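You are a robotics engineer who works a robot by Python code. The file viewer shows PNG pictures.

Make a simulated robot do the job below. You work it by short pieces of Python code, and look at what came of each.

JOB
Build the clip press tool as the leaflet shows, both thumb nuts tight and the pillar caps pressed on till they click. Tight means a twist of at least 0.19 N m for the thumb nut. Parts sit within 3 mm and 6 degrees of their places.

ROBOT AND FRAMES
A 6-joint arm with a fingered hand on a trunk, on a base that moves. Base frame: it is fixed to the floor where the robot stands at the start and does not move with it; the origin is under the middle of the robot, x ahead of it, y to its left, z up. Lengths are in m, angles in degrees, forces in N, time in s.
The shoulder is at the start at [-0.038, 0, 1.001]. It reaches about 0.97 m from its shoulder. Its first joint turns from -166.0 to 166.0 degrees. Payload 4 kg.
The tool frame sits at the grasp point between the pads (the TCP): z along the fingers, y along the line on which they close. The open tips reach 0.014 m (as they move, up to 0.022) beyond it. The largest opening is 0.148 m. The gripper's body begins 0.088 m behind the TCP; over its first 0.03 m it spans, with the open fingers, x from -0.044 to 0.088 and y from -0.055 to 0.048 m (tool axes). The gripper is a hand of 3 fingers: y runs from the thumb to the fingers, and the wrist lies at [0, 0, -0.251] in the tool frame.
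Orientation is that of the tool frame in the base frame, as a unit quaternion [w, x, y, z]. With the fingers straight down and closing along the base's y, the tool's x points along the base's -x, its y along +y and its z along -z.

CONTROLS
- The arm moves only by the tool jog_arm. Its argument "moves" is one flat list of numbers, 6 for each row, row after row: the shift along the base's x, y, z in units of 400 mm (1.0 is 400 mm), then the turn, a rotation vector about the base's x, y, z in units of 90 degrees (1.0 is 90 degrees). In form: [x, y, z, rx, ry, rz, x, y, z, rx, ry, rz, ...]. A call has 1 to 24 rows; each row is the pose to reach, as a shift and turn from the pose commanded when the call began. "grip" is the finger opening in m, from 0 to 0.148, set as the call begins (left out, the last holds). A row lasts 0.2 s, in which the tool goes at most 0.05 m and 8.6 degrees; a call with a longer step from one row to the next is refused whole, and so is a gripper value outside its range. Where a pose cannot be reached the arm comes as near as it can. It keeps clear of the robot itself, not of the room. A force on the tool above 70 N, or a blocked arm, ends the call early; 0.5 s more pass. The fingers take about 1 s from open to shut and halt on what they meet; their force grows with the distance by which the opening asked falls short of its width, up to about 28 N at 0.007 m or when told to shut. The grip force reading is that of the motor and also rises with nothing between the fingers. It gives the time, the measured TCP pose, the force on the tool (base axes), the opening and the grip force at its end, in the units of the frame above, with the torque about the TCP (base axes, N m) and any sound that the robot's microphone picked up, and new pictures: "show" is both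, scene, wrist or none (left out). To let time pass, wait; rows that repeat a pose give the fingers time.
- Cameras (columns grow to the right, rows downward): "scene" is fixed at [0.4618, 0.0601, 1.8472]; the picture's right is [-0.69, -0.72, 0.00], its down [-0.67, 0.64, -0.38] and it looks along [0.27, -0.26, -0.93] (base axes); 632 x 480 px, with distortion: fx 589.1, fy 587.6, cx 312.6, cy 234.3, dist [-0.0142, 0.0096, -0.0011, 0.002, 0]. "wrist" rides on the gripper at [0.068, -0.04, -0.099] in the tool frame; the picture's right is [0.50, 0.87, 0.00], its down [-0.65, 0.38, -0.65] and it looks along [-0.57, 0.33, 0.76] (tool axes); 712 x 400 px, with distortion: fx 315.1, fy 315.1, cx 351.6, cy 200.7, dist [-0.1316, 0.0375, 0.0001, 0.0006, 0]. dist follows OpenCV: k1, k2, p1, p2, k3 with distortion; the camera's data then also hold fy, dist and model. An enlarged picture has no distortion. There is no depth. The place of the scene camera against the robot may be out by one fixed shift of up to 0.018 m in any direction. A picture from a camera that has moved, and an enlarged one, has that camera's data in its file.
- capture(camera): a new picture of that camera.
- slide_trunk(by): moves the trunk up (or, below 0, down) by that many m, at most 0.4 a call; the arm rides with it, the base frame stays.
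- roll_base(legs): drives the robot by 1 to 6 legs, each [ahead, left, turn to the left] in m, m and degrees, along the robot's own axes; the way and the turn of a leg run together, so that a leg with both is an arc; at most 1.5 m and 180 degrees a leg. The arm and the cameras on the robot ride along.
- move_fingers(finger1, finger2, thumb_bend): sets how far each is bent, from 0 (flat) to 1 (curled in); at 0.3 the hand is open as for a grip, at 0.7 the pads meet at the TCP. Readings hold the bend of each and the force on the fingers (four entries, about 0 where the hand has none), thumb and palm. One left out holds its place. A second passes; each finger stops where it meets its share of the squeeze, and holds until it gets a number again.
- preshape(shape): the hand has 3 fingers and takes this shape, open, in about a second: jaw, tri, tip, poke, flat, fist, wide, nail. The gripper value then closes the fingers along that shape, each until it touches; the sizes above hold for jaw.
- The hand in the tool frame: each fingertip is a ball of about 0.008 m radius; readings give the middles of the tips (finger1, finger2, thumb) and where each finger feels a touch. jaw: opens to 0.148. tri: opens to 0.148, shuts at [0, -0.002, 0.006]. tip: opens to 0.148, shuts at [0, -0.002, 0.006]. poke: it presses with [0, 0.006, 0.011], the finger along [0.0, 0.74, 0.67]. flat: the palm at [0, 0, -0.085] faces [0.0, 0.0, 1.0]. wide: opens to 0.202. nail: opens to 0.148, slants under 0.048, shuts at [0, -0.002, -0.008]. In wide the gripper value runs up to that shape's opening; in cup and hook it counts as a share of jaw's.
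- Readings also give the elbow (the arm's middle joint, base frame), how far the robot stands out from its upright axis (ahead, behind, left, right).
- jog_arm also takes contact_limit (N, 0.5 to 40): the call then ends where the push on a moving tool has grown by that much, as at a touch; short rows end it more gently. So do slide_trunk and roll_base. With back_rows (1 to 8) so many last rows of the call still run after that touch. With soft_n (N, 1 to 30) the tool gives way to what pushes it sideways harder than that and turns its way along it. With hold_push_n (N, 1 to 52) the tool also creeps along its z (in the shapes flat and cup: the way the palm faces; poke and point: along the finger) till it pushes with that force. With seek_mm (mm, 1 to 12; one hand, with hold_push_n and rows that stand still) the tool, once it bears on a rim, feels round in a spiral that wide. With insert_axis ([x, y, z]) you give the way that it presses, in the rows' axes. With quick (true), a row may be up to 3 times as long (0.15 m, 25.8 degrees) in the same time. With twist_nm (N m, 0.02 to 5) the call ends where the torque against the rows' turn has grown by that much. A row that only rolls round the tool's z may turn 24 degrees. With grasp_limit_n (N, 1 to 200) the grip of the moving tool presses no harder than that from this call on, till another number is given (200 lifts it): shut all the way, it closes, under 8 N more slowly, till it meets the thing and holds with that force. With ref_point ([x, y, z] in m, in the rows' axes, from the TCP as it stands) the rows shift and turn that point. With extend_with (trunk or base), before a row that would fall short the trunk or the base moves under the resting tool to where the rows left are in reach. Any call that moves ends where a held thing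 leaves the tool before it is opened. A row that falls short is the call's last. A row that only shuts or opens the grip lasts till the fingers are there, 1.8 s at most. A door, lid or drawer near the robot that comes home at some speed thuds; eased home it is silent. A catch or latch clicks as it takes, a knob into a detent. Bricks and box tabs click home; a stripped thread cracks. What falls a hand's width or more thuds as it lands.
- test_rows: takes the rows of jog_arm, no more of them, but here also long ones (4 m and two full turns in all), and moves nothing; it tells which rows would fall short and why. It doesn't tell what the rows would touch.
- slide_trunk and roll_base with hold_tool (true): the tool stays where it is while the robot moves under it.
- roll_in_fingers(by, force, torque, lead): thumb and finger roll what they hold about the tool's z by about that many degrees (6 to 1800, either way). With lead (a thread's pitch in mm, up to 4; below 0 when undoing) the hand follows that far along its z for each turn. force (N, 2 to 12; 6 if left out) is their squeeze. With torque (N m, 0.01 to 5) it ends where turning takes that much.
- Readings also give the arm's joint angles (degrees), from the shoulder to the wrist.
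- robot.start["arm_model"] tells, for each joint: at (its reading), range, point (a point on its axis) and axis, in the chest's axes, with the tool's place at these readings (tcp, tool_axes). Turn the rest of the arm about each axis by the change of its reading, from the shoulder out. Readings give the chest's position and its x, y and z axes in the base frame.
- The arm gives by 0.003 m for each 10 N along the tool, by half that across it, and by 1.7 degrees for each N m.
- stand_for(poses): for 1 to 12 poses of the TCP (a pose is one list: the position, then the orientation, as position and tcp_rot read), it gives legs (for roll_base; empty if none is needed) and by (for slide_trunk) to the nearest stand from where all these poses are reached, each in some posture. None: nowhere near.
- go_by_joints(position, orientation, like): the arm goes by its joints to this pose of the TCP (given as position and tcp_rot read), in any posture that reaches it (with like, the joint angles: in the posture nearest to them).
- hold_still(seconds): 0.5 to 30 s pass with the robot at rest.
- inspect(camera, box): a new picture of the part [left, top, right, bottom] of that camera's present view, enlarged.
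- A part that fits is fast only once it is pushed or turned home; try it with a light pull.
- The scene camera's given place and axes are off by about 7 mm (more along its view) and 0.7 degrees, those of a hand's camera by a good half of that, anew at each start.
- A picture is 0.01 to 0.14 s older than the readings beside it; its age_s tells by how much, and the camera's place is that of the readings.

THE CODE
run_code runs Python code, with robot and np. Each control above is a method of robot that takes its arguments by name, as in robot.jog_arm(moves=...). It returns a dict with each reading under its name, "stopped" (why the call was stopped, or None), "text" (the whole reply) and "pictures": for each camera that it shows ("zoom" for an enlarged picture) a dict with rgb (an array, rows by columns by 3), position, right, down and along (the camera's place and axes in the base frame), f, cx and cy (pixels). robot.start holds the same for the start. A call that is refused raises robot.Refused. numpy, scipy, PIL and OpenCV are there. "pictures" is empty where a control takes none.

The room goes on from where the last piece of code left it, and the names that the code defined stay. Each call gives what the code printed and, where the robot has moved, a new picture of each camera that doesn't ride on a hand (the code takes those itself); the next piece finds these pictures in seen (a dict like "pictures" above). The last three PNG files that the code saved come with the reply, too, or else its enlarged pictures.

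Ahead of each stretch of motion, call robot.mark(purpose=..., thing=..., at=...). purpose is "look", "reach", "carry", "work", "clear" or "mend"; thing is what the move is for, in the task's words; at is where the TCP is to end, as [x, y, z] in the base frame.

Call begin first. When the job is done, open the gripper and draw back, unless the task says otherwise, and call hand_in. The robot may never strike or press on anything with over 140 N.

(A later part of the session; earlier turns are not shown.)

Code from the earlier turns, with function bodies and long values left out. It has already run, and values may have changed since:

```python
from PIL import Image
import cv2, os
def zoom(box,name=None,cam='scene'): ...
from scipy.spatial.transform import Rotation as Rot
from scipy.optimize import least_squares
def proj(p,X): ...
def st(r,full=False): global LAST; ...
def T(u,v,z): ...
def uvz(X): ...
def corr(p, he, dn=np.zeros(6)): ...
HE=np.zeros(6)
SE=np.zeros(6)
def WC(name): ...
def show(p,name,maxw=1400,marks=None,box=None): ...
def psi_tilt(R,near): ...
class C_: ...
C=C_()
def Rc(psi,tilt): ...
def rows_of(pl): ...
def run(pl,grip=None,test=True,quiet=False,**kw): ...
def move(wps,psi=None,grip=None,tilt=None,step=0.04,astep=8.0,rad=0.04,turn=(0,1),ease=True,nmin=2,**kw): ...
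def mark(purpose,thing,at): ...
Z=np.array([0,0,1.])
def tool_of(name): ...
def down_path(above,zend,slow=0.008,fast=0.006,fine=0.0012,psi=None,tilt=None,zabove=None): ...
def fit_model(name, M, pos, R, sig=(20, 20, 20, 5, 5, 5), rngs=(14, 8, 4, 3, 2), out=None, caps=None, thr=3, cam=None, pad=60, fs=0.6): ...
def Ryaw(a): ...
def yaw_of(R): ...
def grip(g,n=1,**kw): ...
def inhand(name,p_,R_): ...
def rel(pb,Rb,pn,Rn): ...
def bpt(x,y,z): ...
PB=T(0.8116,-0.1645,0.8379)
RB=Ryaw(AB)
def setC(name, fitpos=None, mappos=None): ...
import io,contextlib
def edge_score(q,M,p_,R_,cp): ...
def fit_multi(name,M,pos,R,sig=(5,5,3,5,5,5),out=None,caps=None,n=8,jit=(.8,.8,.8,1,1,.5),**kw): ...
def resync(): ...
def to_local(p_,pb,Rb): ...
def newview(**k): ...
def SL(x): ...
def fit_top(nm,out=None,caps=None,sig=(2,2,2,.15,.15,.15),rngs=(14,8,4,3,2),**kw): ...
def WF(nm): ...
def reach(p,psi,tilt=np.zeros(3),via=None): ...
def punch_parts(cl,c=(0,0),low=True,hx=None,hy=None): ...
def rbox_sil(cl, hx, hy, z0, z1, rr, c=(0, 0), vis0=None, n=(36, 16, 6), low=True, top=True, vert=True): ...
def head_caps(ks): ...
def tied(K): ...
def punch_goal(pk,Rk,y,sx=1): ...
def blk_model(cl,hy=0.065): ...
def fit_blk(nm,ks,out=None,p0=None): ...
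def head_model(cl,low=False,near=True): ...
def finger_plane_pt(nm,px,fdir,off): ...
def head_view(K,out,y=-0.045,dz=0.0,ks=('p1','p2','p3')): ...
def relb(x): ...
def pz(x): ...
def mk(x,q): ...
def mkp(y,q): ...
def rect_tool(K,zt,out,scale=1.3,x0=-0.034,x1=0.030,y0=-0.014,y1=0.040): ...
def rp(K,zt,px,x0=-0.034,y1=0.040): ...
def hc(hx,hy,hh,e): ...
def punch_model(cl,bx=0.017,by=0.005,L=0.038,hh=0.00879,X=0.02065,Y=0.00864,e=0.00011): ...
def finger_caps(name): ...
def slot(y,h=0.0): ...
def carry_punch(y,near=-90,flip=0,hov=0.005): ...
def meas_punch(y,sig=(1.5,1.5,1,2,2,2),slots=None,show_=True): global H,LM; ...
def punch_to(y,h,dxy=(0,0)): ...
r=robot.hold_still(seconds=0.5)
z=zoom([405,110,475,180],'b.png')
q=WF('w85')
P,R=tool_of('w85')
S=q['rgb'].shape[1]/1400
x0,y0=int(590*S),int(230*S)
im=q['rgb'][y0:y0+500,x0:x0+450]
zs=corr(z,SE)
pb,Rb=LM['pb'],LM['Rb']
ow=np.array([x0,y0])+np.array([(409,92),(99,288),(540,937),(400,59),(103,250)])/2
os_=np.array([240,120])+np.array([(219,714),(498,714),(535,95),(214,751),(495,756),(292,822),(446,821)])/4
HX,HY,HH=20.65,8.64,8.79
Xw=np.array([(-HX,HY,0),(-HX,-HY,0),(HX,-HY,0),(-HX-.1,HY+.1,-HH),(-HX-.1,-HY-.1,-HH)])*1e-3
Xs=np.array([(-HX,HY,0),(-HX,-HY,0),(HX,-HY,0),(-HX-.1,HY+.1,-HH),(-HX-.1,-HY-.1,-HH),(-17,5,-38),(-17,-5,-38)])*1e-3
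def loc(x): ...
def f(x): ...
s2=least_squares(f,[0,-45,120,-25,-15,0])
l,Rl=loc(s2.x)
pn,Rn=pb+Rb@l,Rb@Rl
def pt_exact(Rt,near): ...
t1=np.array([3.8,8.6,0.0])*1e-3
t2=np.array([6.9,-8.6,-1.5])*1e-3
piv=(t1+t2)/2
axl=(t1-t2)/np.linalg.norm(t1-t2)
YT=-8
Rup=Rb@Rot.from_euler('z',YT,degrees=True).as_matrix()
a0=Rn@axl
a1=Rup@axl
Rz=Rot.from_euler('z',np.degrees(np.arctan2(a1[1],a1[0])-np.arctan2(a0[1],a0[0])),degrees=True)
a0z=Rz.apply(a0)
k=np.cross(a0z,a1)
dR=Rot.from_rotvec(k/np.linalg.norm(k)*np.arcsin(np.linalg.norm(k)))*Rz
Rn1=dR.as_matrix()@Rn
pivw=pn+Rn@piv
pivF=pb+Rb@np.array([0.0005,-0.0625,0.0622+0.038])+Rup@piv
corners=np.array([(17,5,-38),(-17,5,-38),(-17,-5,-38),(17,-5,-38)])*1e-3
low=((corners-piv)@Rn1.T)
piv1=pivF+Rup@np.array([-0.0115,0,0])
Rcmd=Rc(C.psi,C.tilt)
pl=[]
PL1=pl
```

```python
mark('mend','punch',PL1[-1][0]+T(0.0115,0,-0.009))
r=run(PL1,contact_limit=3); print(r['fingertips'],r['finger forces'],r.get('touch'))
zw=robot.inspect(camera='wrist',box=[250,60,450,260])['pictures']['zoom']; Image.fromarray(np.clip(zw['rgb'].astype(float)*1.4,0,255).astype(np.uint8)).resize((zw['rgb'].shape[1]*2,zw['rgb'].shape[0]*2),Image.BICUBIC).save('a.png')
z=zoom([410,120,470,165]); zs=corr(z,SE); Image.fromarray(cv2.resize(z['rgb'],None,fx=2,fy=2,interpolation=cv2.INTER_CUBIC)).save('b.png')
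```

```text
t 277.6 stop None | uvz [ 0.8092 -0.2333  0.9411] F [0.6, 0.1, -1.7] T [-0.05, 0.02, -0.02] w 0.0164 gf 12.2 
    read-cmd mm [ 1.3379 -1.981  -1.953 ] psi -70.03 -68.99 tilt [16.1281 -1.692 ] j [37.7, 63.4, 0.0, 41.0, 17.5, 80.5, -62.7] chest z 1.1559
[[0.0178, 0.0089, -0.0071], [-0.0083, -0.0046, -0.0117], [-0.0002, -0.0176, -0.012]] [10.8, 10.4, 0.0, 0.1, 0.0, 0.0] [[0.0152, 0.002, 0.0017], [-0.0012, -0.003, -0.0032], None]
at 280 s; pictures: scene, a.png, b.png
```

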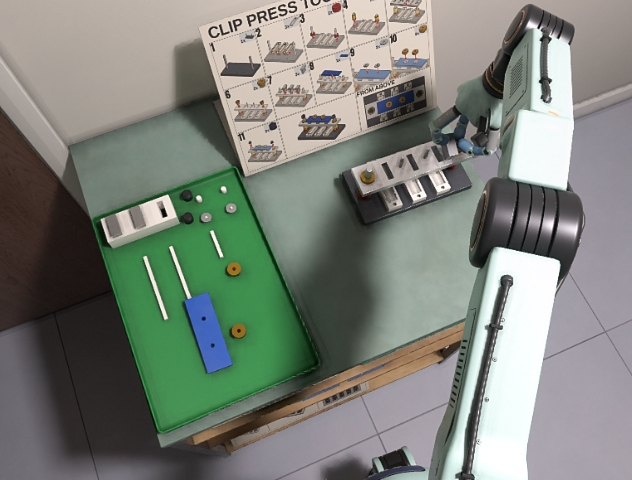

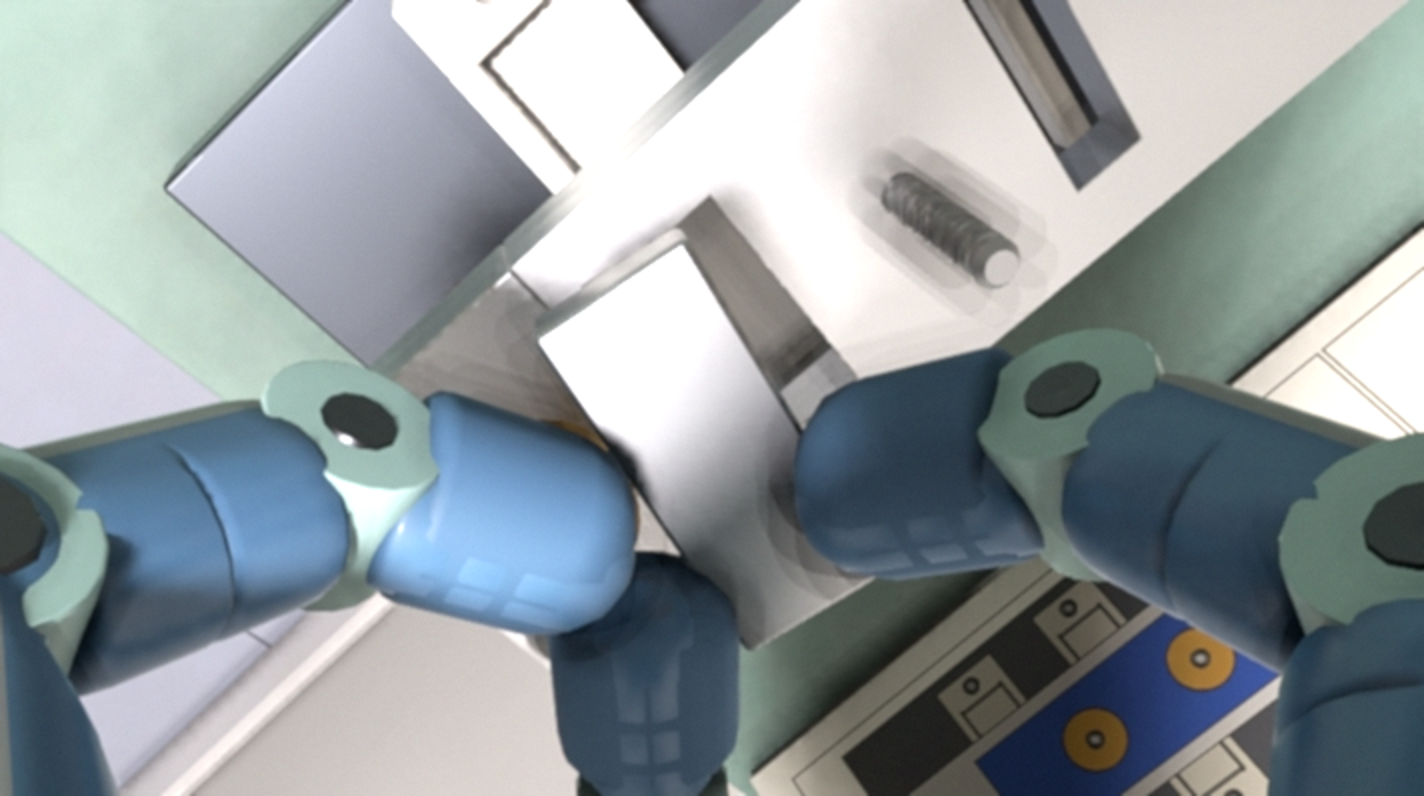

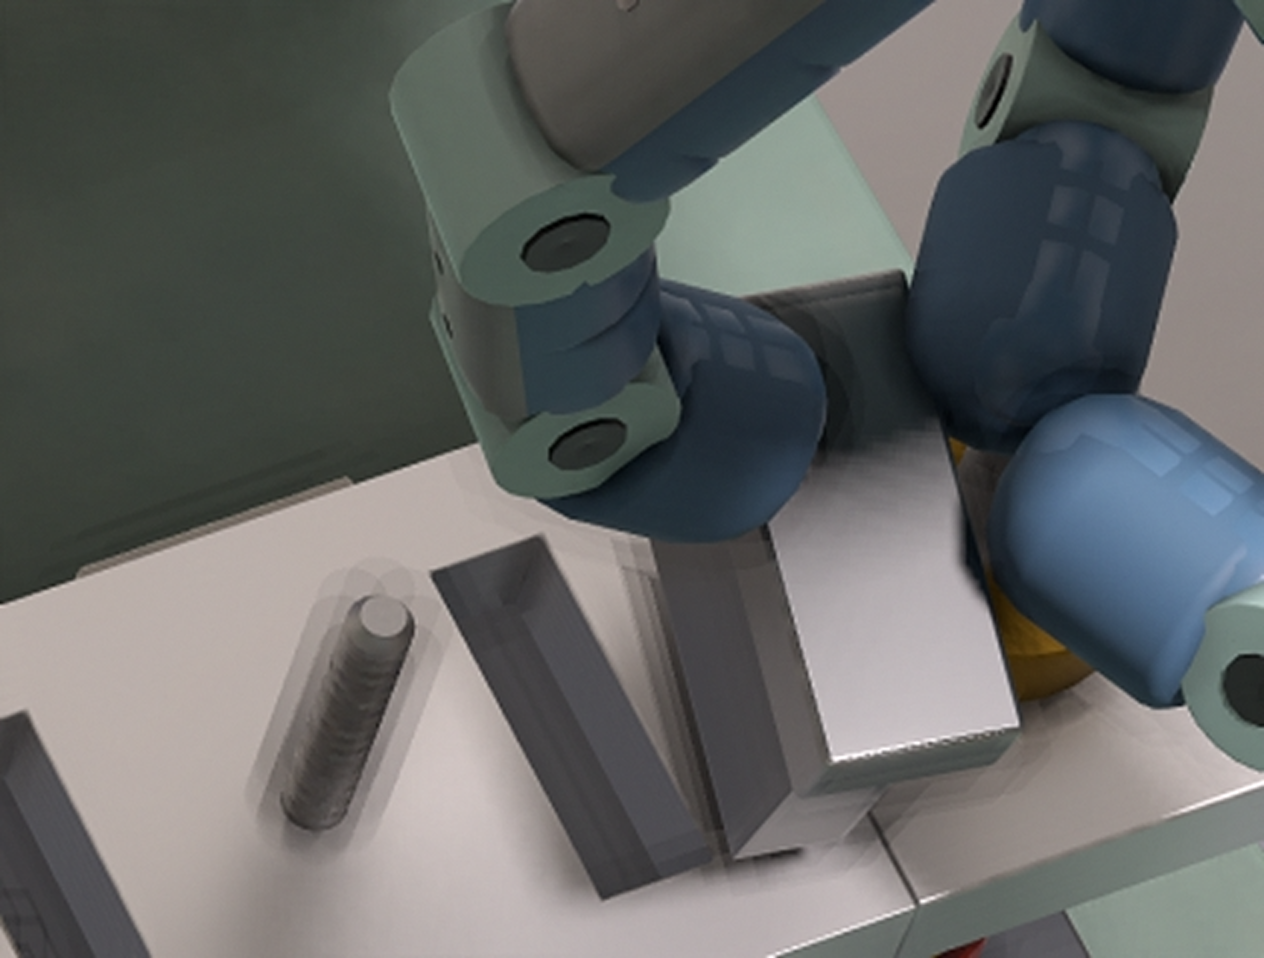

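```python
qw=corr(zw,HE)
ow=np.array([(687,243),(539,341),(748,653)])/2; Xw=np.array([(-HX,HY,0),(-HX,-HY,0),(HX,-HY,0)])*1e-3
os_=np.array([(829,763),(1018,728),(905,270),(794,793),(996,764),(733,855),(838,843)])/2
Xs=np.array([(-HX,HY,0),(-HX,-HY,0),(HX,-HY,0),(-HX-.1,HY+.1,-HH),(-HX-.1,-HY-.1,-HH),(-17,5,-38),(-17,-5,-38)])*1e-3
# tie the wrist picture to the plate by slot corners, stud top and base corner
tw=np.array([(711,196),(1079,190),(1141,139),(999,266),(165,187)])/2
Tw=np.array([slot(-0.05)+[-.01745,.0054,0],slot(0)+[.01745,-.0054,0],slot(0)+[.01745,.0054,0],slot(-0.025)+[0,0,0.0305]])
def f(x):
    l,Rl=loc(x); d=np.array(x[6:9])*1e-3
    return np.r_[(proj(qw,PB+d+(l+Xw@Rl.T)@RB.T)-ow).ravel(),(proj(qw,PB+d+Tw@RB.T)-tw[:4]).ravel(),(proj(zs,SL(l+Xs@Rl.T))-os_).ravel()*np.r_[np.ones(12),.3,.3]]
s2=least_squares(f,[-10,-62,105,-9,-12,2,0,0,0]); print(s2.x.round(2),s2.fun.round(1))
l,Rl=loc(s2.x); print('blade corners',((l+corners@Rl.T)*1000).round(1)); print('pivot',(l+Rl@piv)*1000)
print('scene slot check',proj(zs,SL(slot(-0.05)+np.array([(.01745,.0054,0),(.01745,-.0054,0),(-.01745,.0054,0)])))*2)
```

```text
[-11.04 -61.51 107.06  -9.73 -11.52   0.19   1.19  -0.94  -0.36] [ 0.1  0.9 -0.4 -0.5  0.2 -0.2  0.3  0.   0.2  1.1  1.  -0.2 -1.1 -0.9 -2.1 -0.1  2.5 -0.1  0.6 -1.9  0.3  2.3 -1.2 -0.8 -0.5  0.9  0.7 -0.9]
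blade corners [[ 13.7 -60.6  73.2]
 [-19.1 -54.9  66.5]
 [-20.8 -64.8  66.4]
 [ 12.  -70.4  73.2]]
pivot [ -5.7272 -62.4147 107.3967]
scene slot check [[429.6188 572.075 ]
 [540.457  533.8832]
 [603.7557 898.4754]]
at 280 s; pictures: none, as the robot has not moved
```

```python
e=RB@np.array([np.cos(np.radians(-9.7)),np.sin(np.radians(-9.7)),0])
pl=[(C.p+(e*a_-Z*b_)*1e-3,C.psi,C.tilt) for a_,b_ in [(0,2),(0.3,3.7),(1.5,4.6),(3.5,5.5),(5.5,6.4),(7.3,7.2),(8.5,7.9),(8.8,8.5)]]
r=run(pl,contact_limit=3); print(r['fingertips'],r['finger forces'],r.get('touch'),[l for l in r['text'].split('\n') if 'mean' in l])
zw=robot.inspect(camera='wrist',box=[250,60,450,260])['pictures']['zoom']; Image.fromarray(np.clip(zw['rgb'].astype(float)*1.2,0,255).astype(np.uint8)).resize((zw['rgb'].shape[1]*2,zw['rgb'].shape[0]*2),Image.BICUBIC).save('a.png')
z=zoom([410,120,470,165]); zs=corr(z,SE); Image.fromarray(cv2.resize(z['rgb'],None,fx=2,fy=2,interpolation=cv2.INTER_CUBIC)).save('b.png')
```

```text
t 284.1 stop None | uvz [ 0.8178 -0.2338  0.9334] F [-0.5, 0.0, -0.3] T [0.01, 0.03, 0.02] w 0.0169 gf 12.0 
    read-cmd mm [ 1.2756 -0.7746 -1.153 ] psi -70.03 -68.99 tilt [16.1281 -1.692 ] j [37.3, 66.6, 0.0, 35.5, 17.4, 82.6, -61.6] chest z 1.1559
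[[0.0178, 0.0089, -0.0071], [-0.0065, -0.0046, -0.0113], [-0.0002, -0.0176, -0.012]] [10.8, 10.5, 0.1, 0.0, 0.0, 0.0] [[0.0169, 0.0025, 0.0016], [-0.0005, -0.0044, -0.0039], None] []
at 286 s; pictures: scene, a.png, b.png
```

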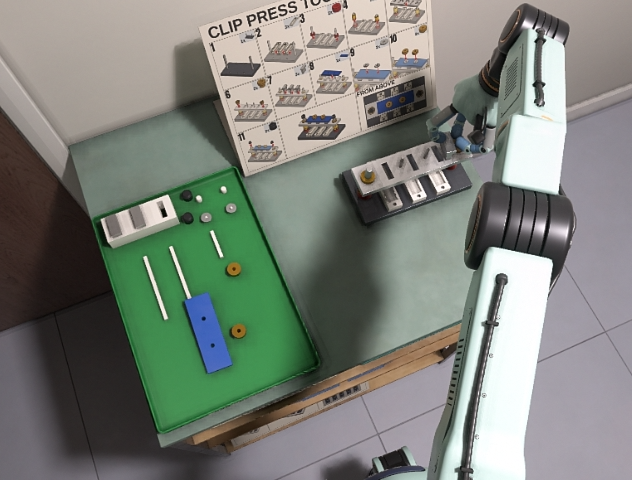

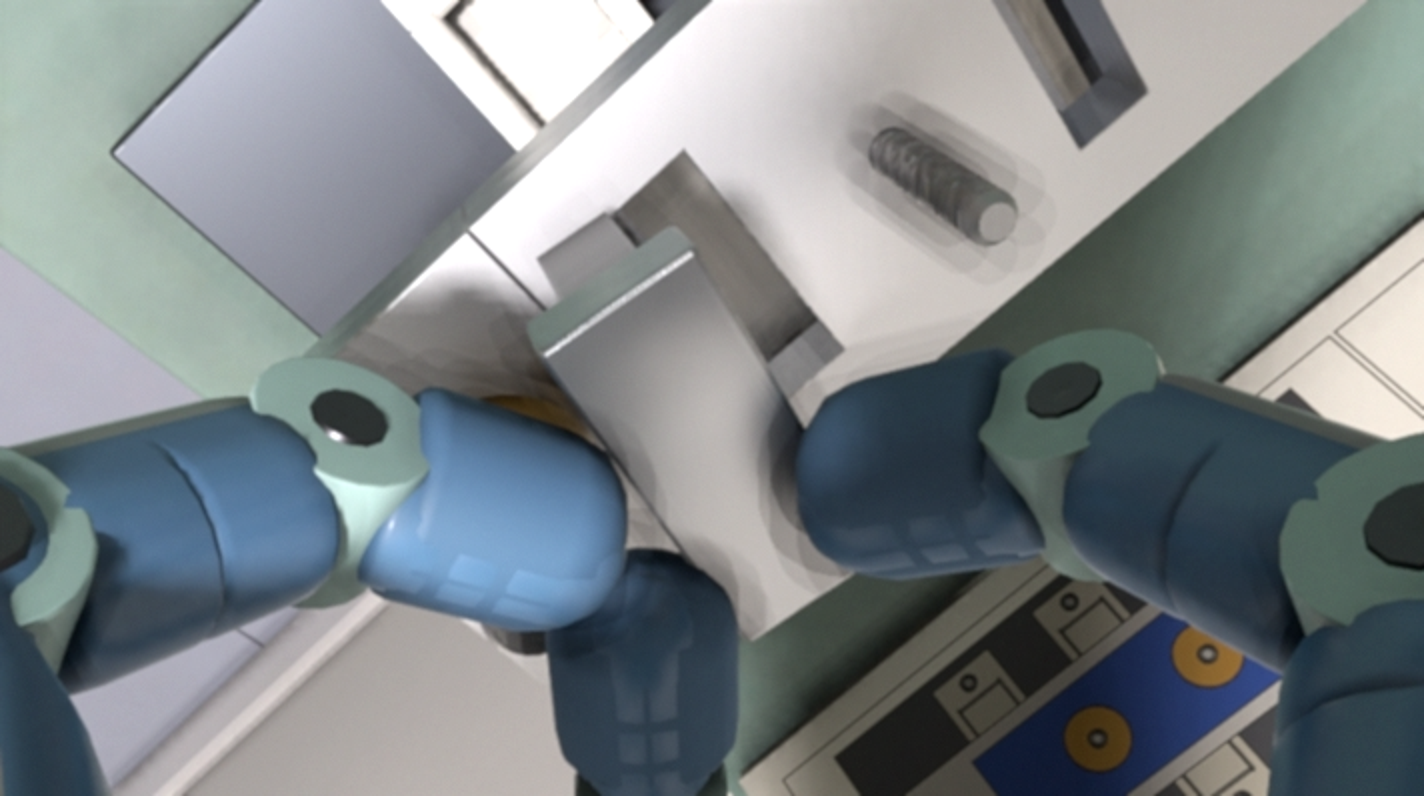

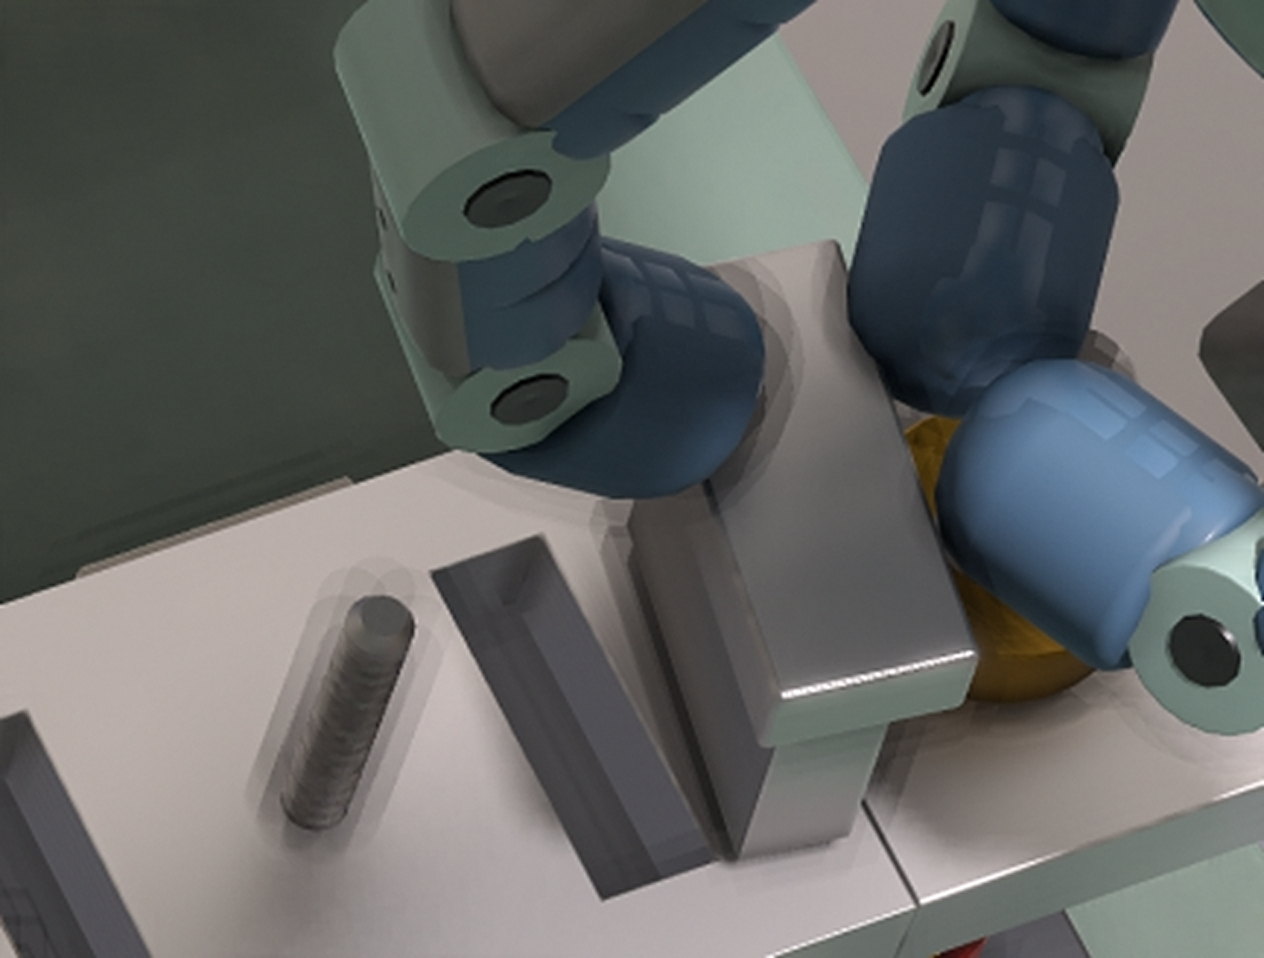

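```python
qw=corr(zw,HE)
ow=np.array([(693,252),(544,357),(750,643),(612,212),(538,260)])/2; Xw=np.array([(-HX,HY,0),(-HX,-HY,0),(HX,-HY,0),(-17,5,-38),(-17,-5,-38)])*1e-3
os_=np.array([(780,694),(976,652),(837,238),(762,747),(961,707),(736,859),(850,836)])/2
tw=np.array([(685,150),(1081,149),(1149,93),(994,220)])/2
s2=least_squares(f,[-3,-62,100,-9,0,0,0,0,0]); print(s2.x.round(2),s2.fun.round(1))
l,Rl=loc(s2.x); print('blade corners',((l+corners@Rl.T)*1000).round(1)); print('pivot',(l+Rl@piv)*1000)
```

```text
[ -2.23 -62.04 101.09  -9.38  -0.86  -3.19   0.46  -0.27  -0.  ] [ 1.8  0.3 -0.2 -0.3  0.3 -0.1 -2.4  1.   0.6  0.2  0.1  0.8  0.1  0.2  0.2 -0.9 -0.9 -1.2 -0.   0.7  1.7  0.8  0.1 -1.1 -0.4 -0.1  0.2 -1.  -1.4  1.5 -0.8
  0.4]
blade corners [[ 15.6 -62.1  63.1]
 [-18.  -56.5  62.6]
 [-19.6 -66.4  63.2]
 [ 13.9 -71.9  63.7]]
pivot [  3.0481 -62.9527 100.4219]
at 286 s; pictures: none, as the robot has not moved
```

```python
r=run([(C.p+RB@np.array([-0.0002,-0.0014,-0.0005]),C.psi,C.tilt)],contact_limit=3)
r=grip(0.040)
z=zoom([410,120,470,165]); Image.fromarray(cv2.resize(z['rgb'],None,fx=1.5,fy=1.5,interpolation=cv2.INTER_CUBIC)).save('b.png')
```

```text
t 289.3 stop None | uvz [ 0.8164 -0.235   0.9342] F [0.7, -0.1, 0.1] T [0.01, -0.04, -0.01] w 0.0171 gf 12.5 
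    read-cmd mm [ 0.1477 -0.5652  0.147 ] psi -70.03 -68.99 tilt [16.1281 -1.692 ] j [37.4, 66.6, 0.0, 35.6, 17.5, 82.5, -61.8] chest z 1.1559
t 290.8 stop None | uvz [ 0.8165 -0.2351  0.9341] F [0.4, -0.7, 0.3] T [-0.04, 0.0, 0.01] w 0.0389 gf 0.0 
    tips [[0.0239, 0.0143, -0.0077], [-0.0245, 0.0154, -0.0074], [0.0003, -0.0281, -0.0079]] ff [0.0, 0.1, 0.0, 0.0, 0.1] touch None
at 291 s; pictures: scene, b.png
```

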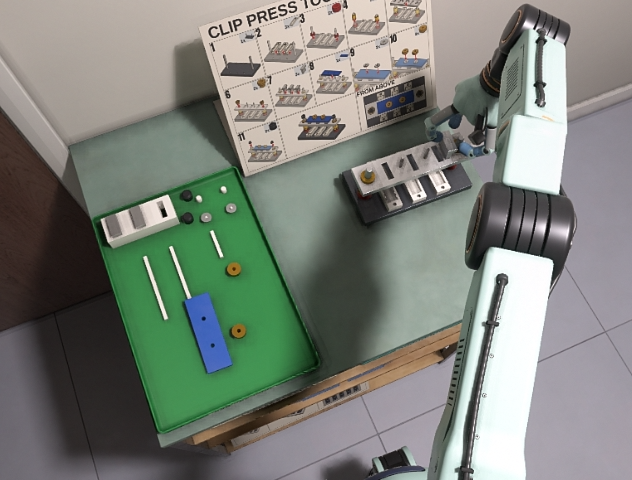

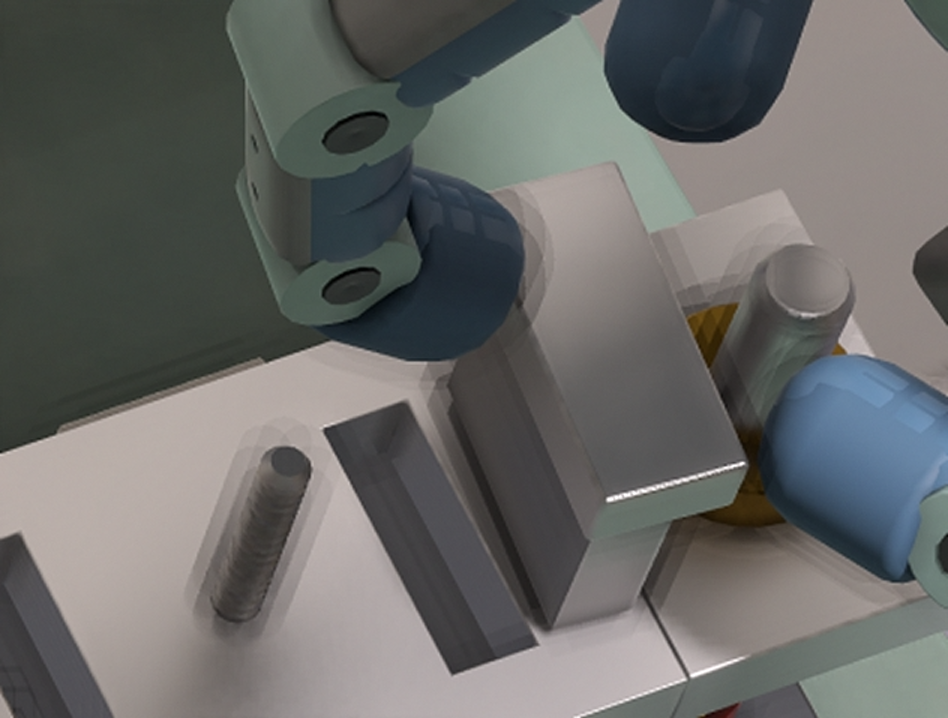

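```python
resync()
g=bpt(0.0111,-0.0657,0.1002+0.026); mark('mend','punch',g)
r=move([C.p+T(0,0.002,0.022),g],psi=-100.7,tilt=np.zeros(3),rad=0.012,turn=(0.35,1),step=0.012)
r=st(robot.preshape(shape='jaw')); print(r['fingertips'])
nm=newview(); q=WF(nm); show(q,'a.png')
z=zoom([410,120,470,165]); Image.fromarray(cv2.resize(z['rgb'],None,fx=1.5,fy=1.5,interpolation=cv2.INTER_CUBIC)).save('c.png')
Rs=RB@Rot.from_euler('z',-9.4,degrees=True).as_matrix(); ps_=bpt(-0.0022,-0.0635,0.1002)
caps=[(ps_+Rs@np.array([-.015,0,z_]),ps_+Rs@np.array([.015,0,z_]),r_) for z_,r_ in((-.004,.011),(-.015,.007),(-.024,.007),(-.033,.0065))]
pb,Rb=fit_top(nm,None,caps=caps,sig=(2,2,2,.12,.12,.12))
pn,Rn=fit_multi(nm,punch_model(Rs.T@(q['position']-ps_)),ps_+pb-PB,Rs,sig=(2,2,1,.2,.2,2),out='b.png',jit=(.7,.7,.3,0,0,1),n=9); rel(pb,Rb,pn,Rn); inhand(nm,pn,Rn)
```

```text
t 292.8 stop None | uvz [ 0.8233 -0.2308  0.9632] F [0.2, -0.1, 0.6] T [0.01, 0.04, -0.04] w 0.0392 gf 0.0 
    read-cmd mm [ 1.9659 -0.3324 -0.9   ] psi -99.73 -100.7 tilt [ 0.1228 -0.3946] j [32.0, 54.7, 0.0, 52.6, 3.7, 67.9, -23.3] chest z 1.1559
t 293.7 stop None | uvz [ 0.8231 -0.2308  0.963 ] F [0.3, 0.0, -0.3] T [0.01, 0.0, -0.02] w 0.1419 gf 0.0 
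[[0.0681, 0.0386, 0.0069], [-0.0679, 0.04, 0.0075], [0.0002, -0.0795, 0.0073]]
fit w86 uvz [ 0.8124 -0.166   0.8386] dx [ 0.78 -1.49  0.66  0.11 -0.13 -0.09] sd [0.1  0.11 0.16 0.09 0.1  0.05] n 287 med 0.59 inl 0.67
score 0.77 fit w86 uvz [ 0.8104 -0.229   0.9406] dx [-0.06  0.29  0.42 -0.24 -0.09  0.04] sd [0.06 0.15 0.25 0.11 0.12 0.16] n 222 med 0.34 inl 0.89
rel mm [ -0.3  -62.78 102.21] rot [-0.78 -0.08 -4.92]
in hand mm [  0.3522 -11.601   23.4591] axis z in tool [ 1.0861 -0.2087] yaw 86.46
at 294 s; pictures: scene, a.png, c.png, b.png
```

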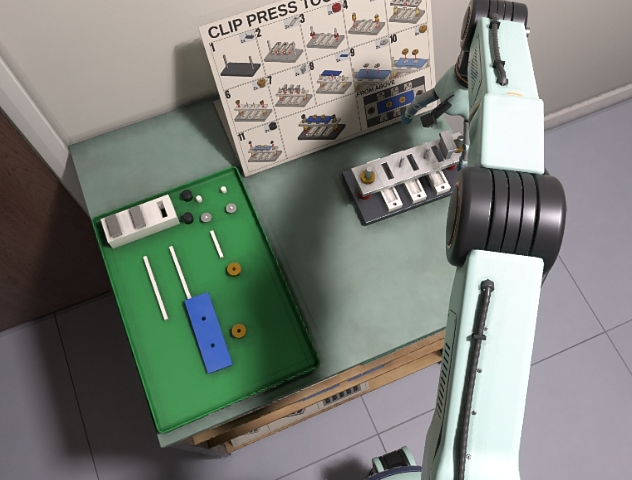

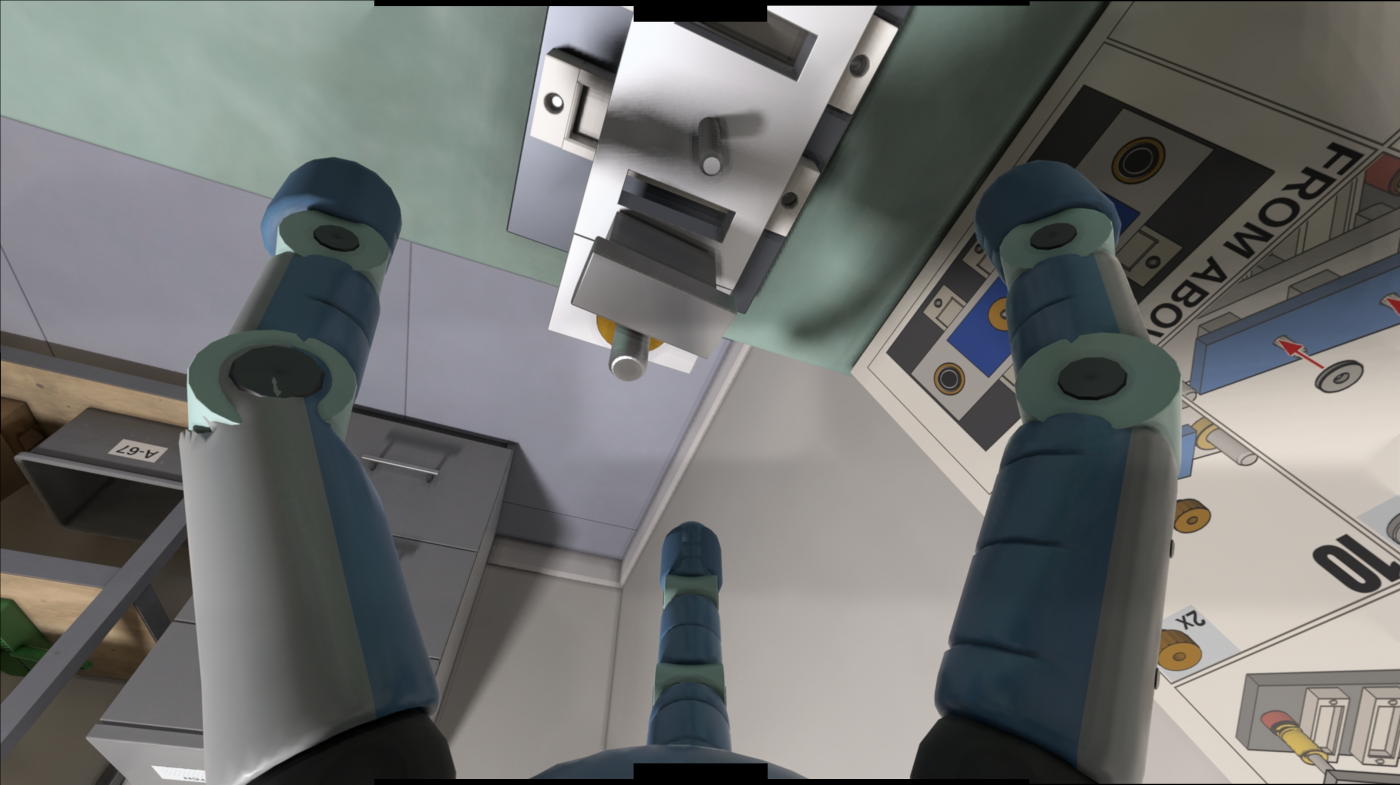

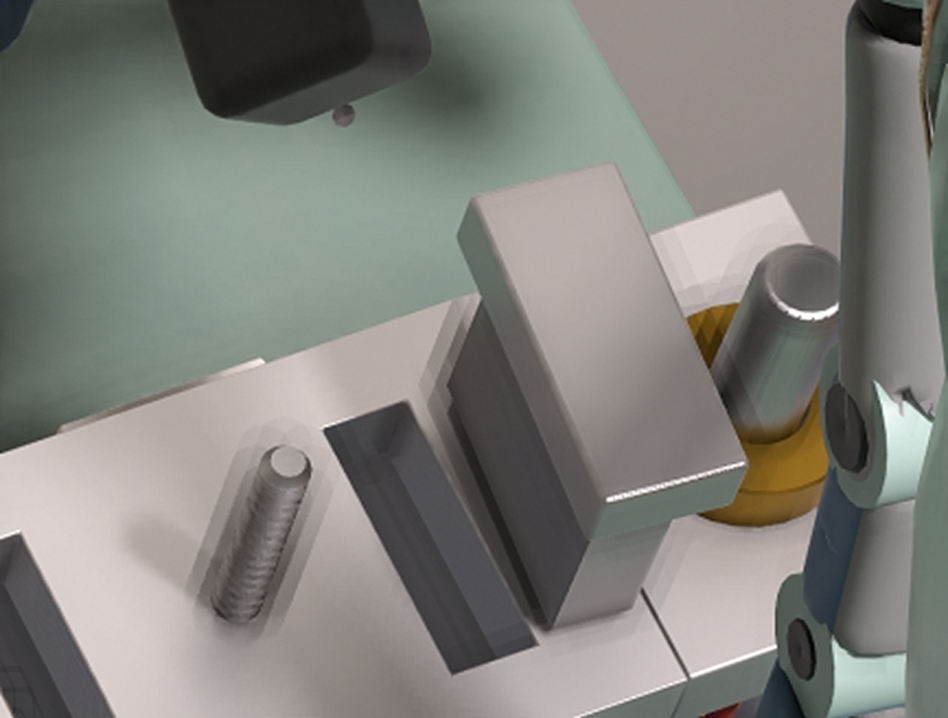

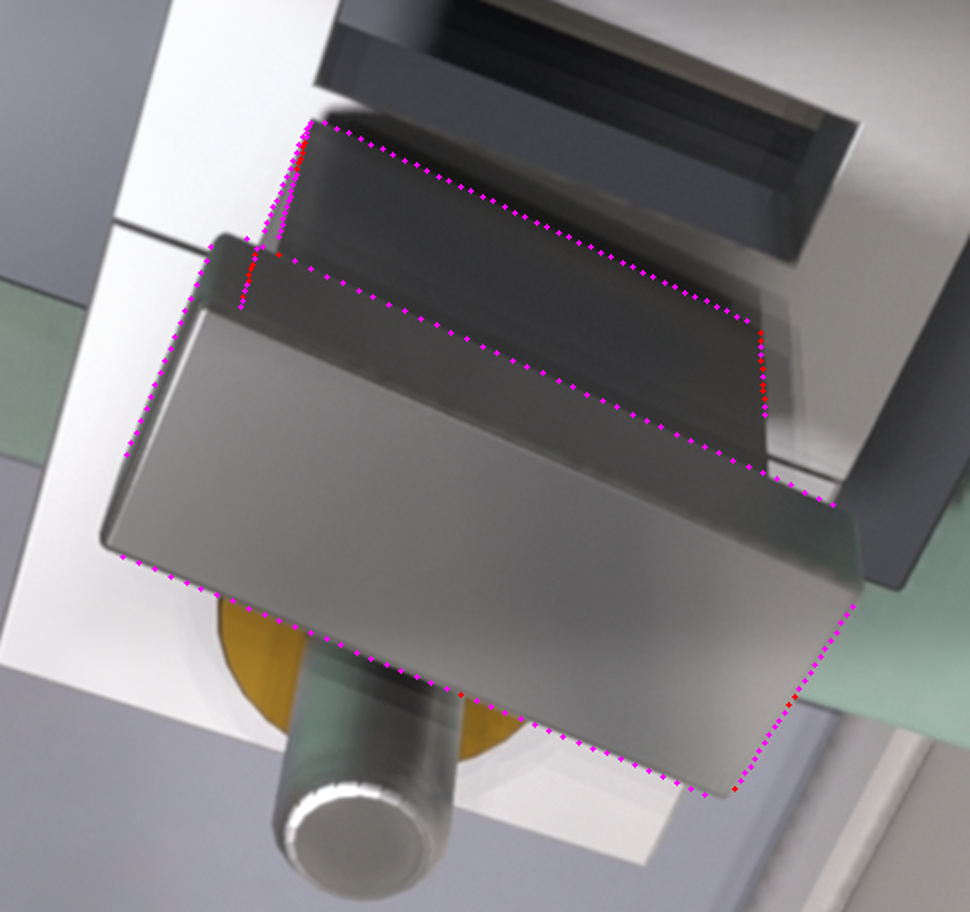

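```python
setC(nm); ps=yaw_of(Rn)-90
g=pn+Ryaw(yaw_of(Rn))@np.array([0.0135,0,0.0013]); mark('reach','punch',g)
r=run(down_path(g+0.011*Z,g[2],slow=0.006,fast=0.006,fine=0.003,psi=ps,tilt=np.zeros(3)),grip=0.080,contact_limit=3)
def look_punch(pn,Rn,out='b.png',sig=(2,2,1.5,.3,.3,1.5)):
    nm=newview(); q=WC(nm)
    pn,Rn=fit_multi(nm,punch_model(Rn.T@(q['position']-pn)),pn,Rn,sig=sig,out=out,jit=(.7,.7,.7,0,0,.5),n=9); return nm,pn,Rn,inhand(nm,pn,Rn)
nm,pn,Rn,H=look_punch(pn,Rn); print(r['fingertips'])
```

```text
setC [ 0.8217 -0.2315  0.9641] was off mm [ 0.432  -1.0324  0.0033] psi -99.77 tilt [ 0.3521 -0.1776]
t 295.2 stop None | uvz [ 0.8248 -0.2286  0.9401] F [-0.5, -1.0, -0.3] T [0.0, 0.0, 0.02] w 0.0831 gf 7.2 
    read-cmd mm [ 0.9563  1.7853 -1.8351] psi -96.29 -96.23 tilt [-0.5253  0.2561] j [31.4, 56.6, 0.0, 52.7, 2.7, 65.8, -26.0] chest z 1.1559
score 0.87 fit w87 uvz [ 0.8111 -0.2283  0.9389] dx [-0.02  0.02  0.01 -0.02 -0.04  0.04] sd [0.05 0.11 0.15 0.11 0.12 0.15] n 222 med 0.26 inl 0.91
in hand mm [ -0.0674 -13.8864   0.8434] axis z in tool [ 0.3366 -0.6363] yaw 89.81
[[0.0409, 0.0238, 0.0058], [-0.0409, 0.0236, 0.0054], [-0.0001, -0.0528, 0.0064]]
at 295 s; pictures: scene, b.png
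```

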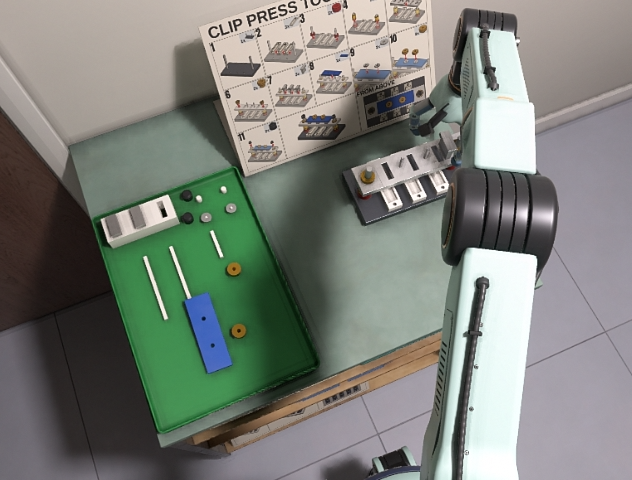

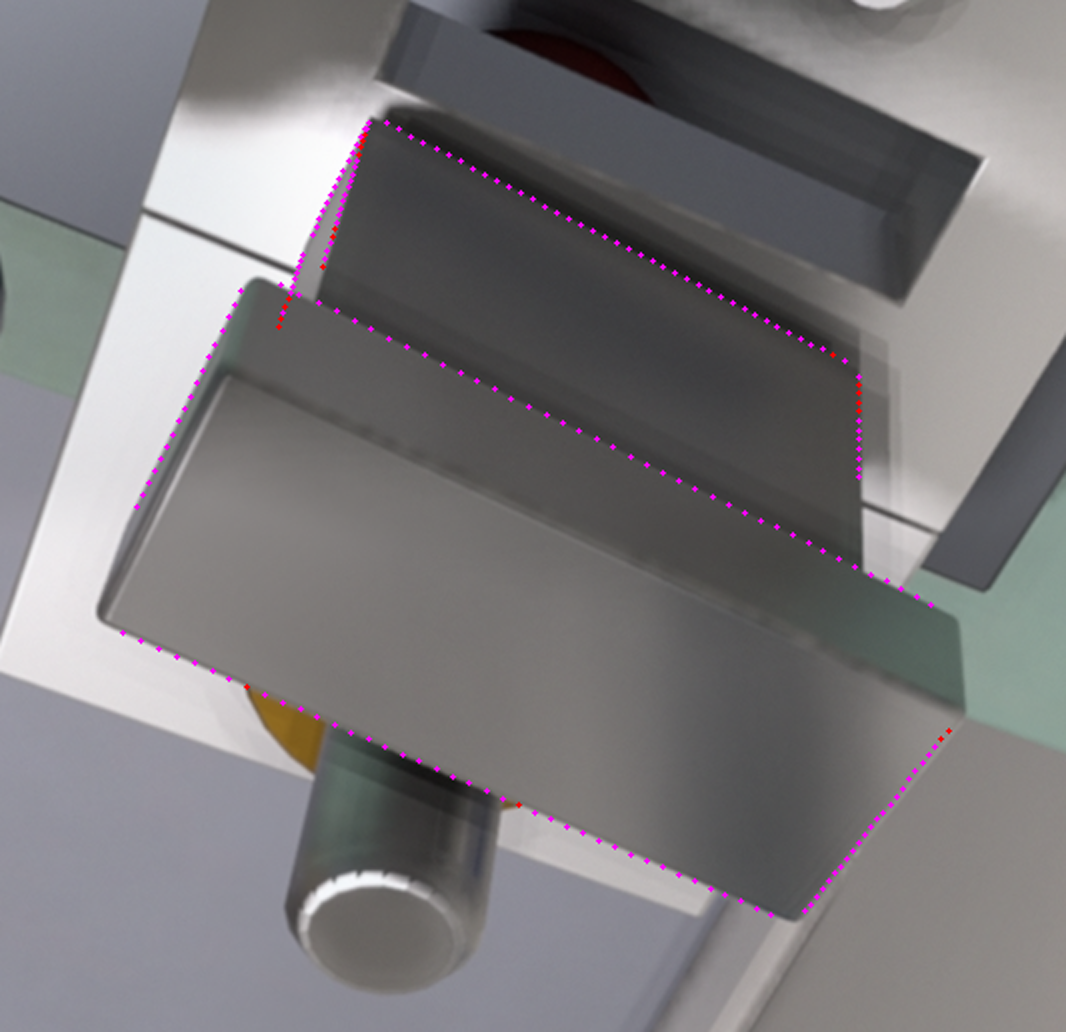

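```python
r=st(robot.move_fingers(finger1=0.615,finger2=0.615,thumb_bend=0.482)); print(r['fingertips'],r['bend'],r['finger forces'])
def tips_in_punch(r,H): return ((np.array(r['fingertips'])-H[0])@H[1]*1000).round(1)
print(tips_in_punch(r,H))
```

```text
t 296.4 stop None | uvz [ 0.825  -0.2295  0.9402] F [-0.5, -0.6, -0.1] T [0.0, 0.02, 0.01] w 0.0517 gf 0.0 
[[0.023, 0.0129, 0.0058], [-0.0218, 0.0129, 0.0059], [-0.0001, -0.0484, 0.0067]] [0.6, 0.6, 0.48] [0.0, 0.1, 0.0, 0.0, 0.0, 0.1]
[[ 26.8  23.   -5.1]
 [ 26.7 -21.8  -5.5]
 [-34.6   0.1  -5.5]]
at 296 s; pictures: scene
```

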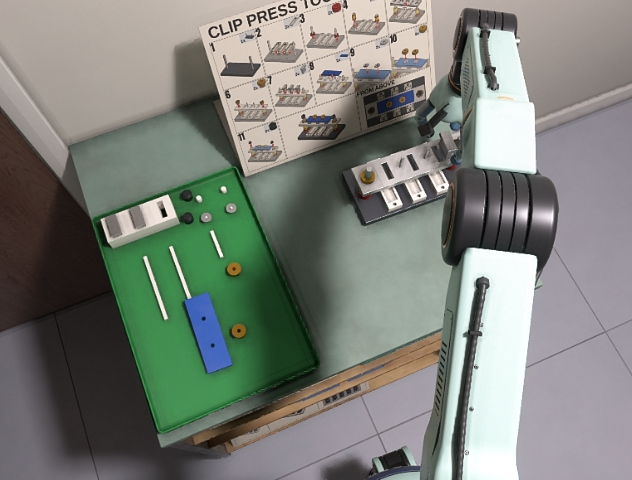

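```python
r=st(robot.move_fingers(finger1=0.675,finger2=0.675,thumb_bend=0.542)); print(r['fingertips'],r['bend'],r['finger forces'],r.get('touch'),[l for l in r['text'].split('\n') if 'mean' in l])
nm,pn,Rn,H=look_punch(pn,Rn,sig=(2,2,1.5,2,2,2)); print(tips_in_punch(r,H)); print([((np.array(t)-H[0])@H[1]*1000).round(1) for t in r['touch'] if t])
```

```text
t 297.7 stop None | uvz [ 0.8253 -0.2295  0.9402] F [0.6, -0.4, 0.4] T [0.04, -0.02, 0.0] w 0.0329 gf 5.4 
[[0.0149, 0.0072, 0.0074], [-0.0154, 0.0069, 0.0065], [-0.0002, -0.0375, 0.0061]] [0.65, 0.65, 0.54] [4.6, 4.7, 0.0, 0.0, 1.7, 0.0] [[0.0092, 0.0065, 0.0067], [-0.009, 0.007, 0.0066], [0.0, -0.0324, 0.0064]] ['mean force: [-0.19, 0.0, 0.12]']
score 0.74 fit w88 uvz [ 0.8121 -0.2278  0.9389] dx [ 0.48 -0.02  0.05  0.07  0.73 -0.47] sd [0.21 0.2  0.26 0.14 0.37 0.27] n 165 med 0.23 inl 0.82
in hand mm [  0.1774 -12.2286   1.5023] axis z in tool [0.6891 0.1603] yaw 90.07
[[ 19.4  14.8  -5.7]
 [ 19.2 -15.5  -5.1]
 [-25.3  -0.4  -4.7]]
[array([18.7,  9.1, -5. ]), array([19.3, -9.1, -5.2]), array([-20.2,  -0.1,  -5. ])]
at 298 s; pictures: scene, b.png
```

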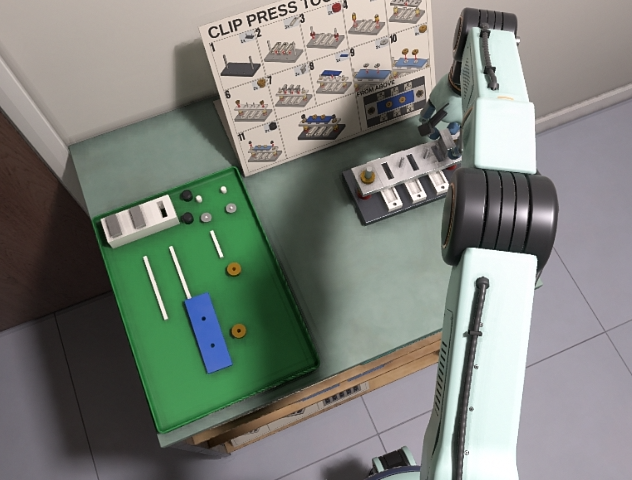

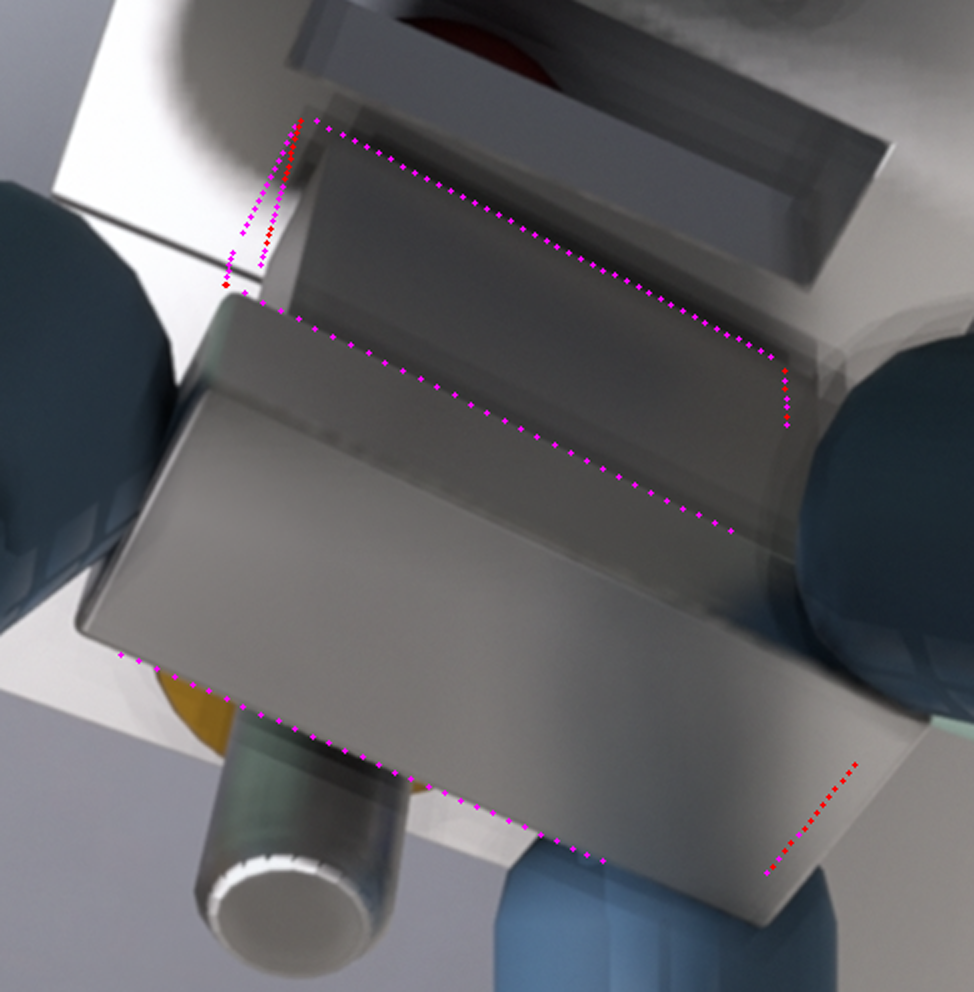

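```python
r=st(robot.move_fingers(finger1=0.688,finger2=0.688,thumb_bend=0.556)); print(r['fingertips'],r['bend'],r['finger forces'],r.get('touch'),[l for l in r['text'].split('\n') if 'mean' in l])
def fit_punch(nm,pn,Rn,out='b.png',sig=(2,2,1.5,2,2,2),xs=(-3,-1.5,0,1.5,3)):
    q=WF(nm); cp=finger_caps(nm); best=None; M=punch_model(Rn.T@(q['position']-pn))
    for dx in xs:
        for rn in ((6,4,3,2),(12,6,3,2)):
            with contextlib.redirect_stdout(io.StringIO()):
                p_,R_=fit_model(nm,M,pn+Rn[:,0]*dx*1e-3,Rn,sig=sig,rngs=rn)
            sc=edge_score(q,M,p_,R_,cp)
            if best is None or sc>best[0]: best=(sc,p_,R_)
    print('score',round(best[0],2),end=' ')
    return fit_model(nm,M,best[1],best[2],sig=sig,rngs=(3,2),out=out)
nm=newview(); pn,Rn=fit_punch(nm,pn+Rn[:,0]*0.0025,Rn); H=inhand(nm,pn,Rn); print(tips_in_punch(r,H)); print([((np.array(t)-H[0])@H[1]*1000).round(1) for t in r['touch'] if t])
```

```text
t 298.6 stop None | uvz [ 0.8248 -0.2295  0.9406] F [0.0, 0.0, 1.5] T [-0.01, 0.04, -0.01] w 0.0314 gf 9.1 
[[0.0148, 0.0109, 0.0084], [-0.0142, 0.011, 0.0075], [0.0001, -0.0333, 0.0055]] [0.63, 0.64, 0.57] [6.5, 6.4, 0.1, 0.1, 5.0, 0.0] [[0.0092, 0.0113, 0.008], [-0.009, 0.0113, 0.0078], [-0.0007, -0.0265, 0.006]] ['mean force: [-0.35, 0.05, 0.78]']
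score 0.92 fit w89 uvz [ 0.8183 -0.2285  0.9394] dx [ 0.01 -0.   -0.    0.01  0.02 -0.01] sd [0.14 0.18 0.22 0.14 0.26 0.21] n 162 med 0.21 inl 0.94
in hand mm [ 0.2727 -5.6145  1.4622] axis z in tool [0.7329 1.3687] yaw 89.71
[[ 16.8  14.5  -6.4]
 [ 16.7 -14.5  -5.8]
 [-27.6   0.   -4.7]]
[array([17.1,  8.9, -6. ]), array([17. , -9.3, -6.1]), array([-20.8,  -0.8,  -5. ])]
at 299 s; pictures: scene, b.png
```

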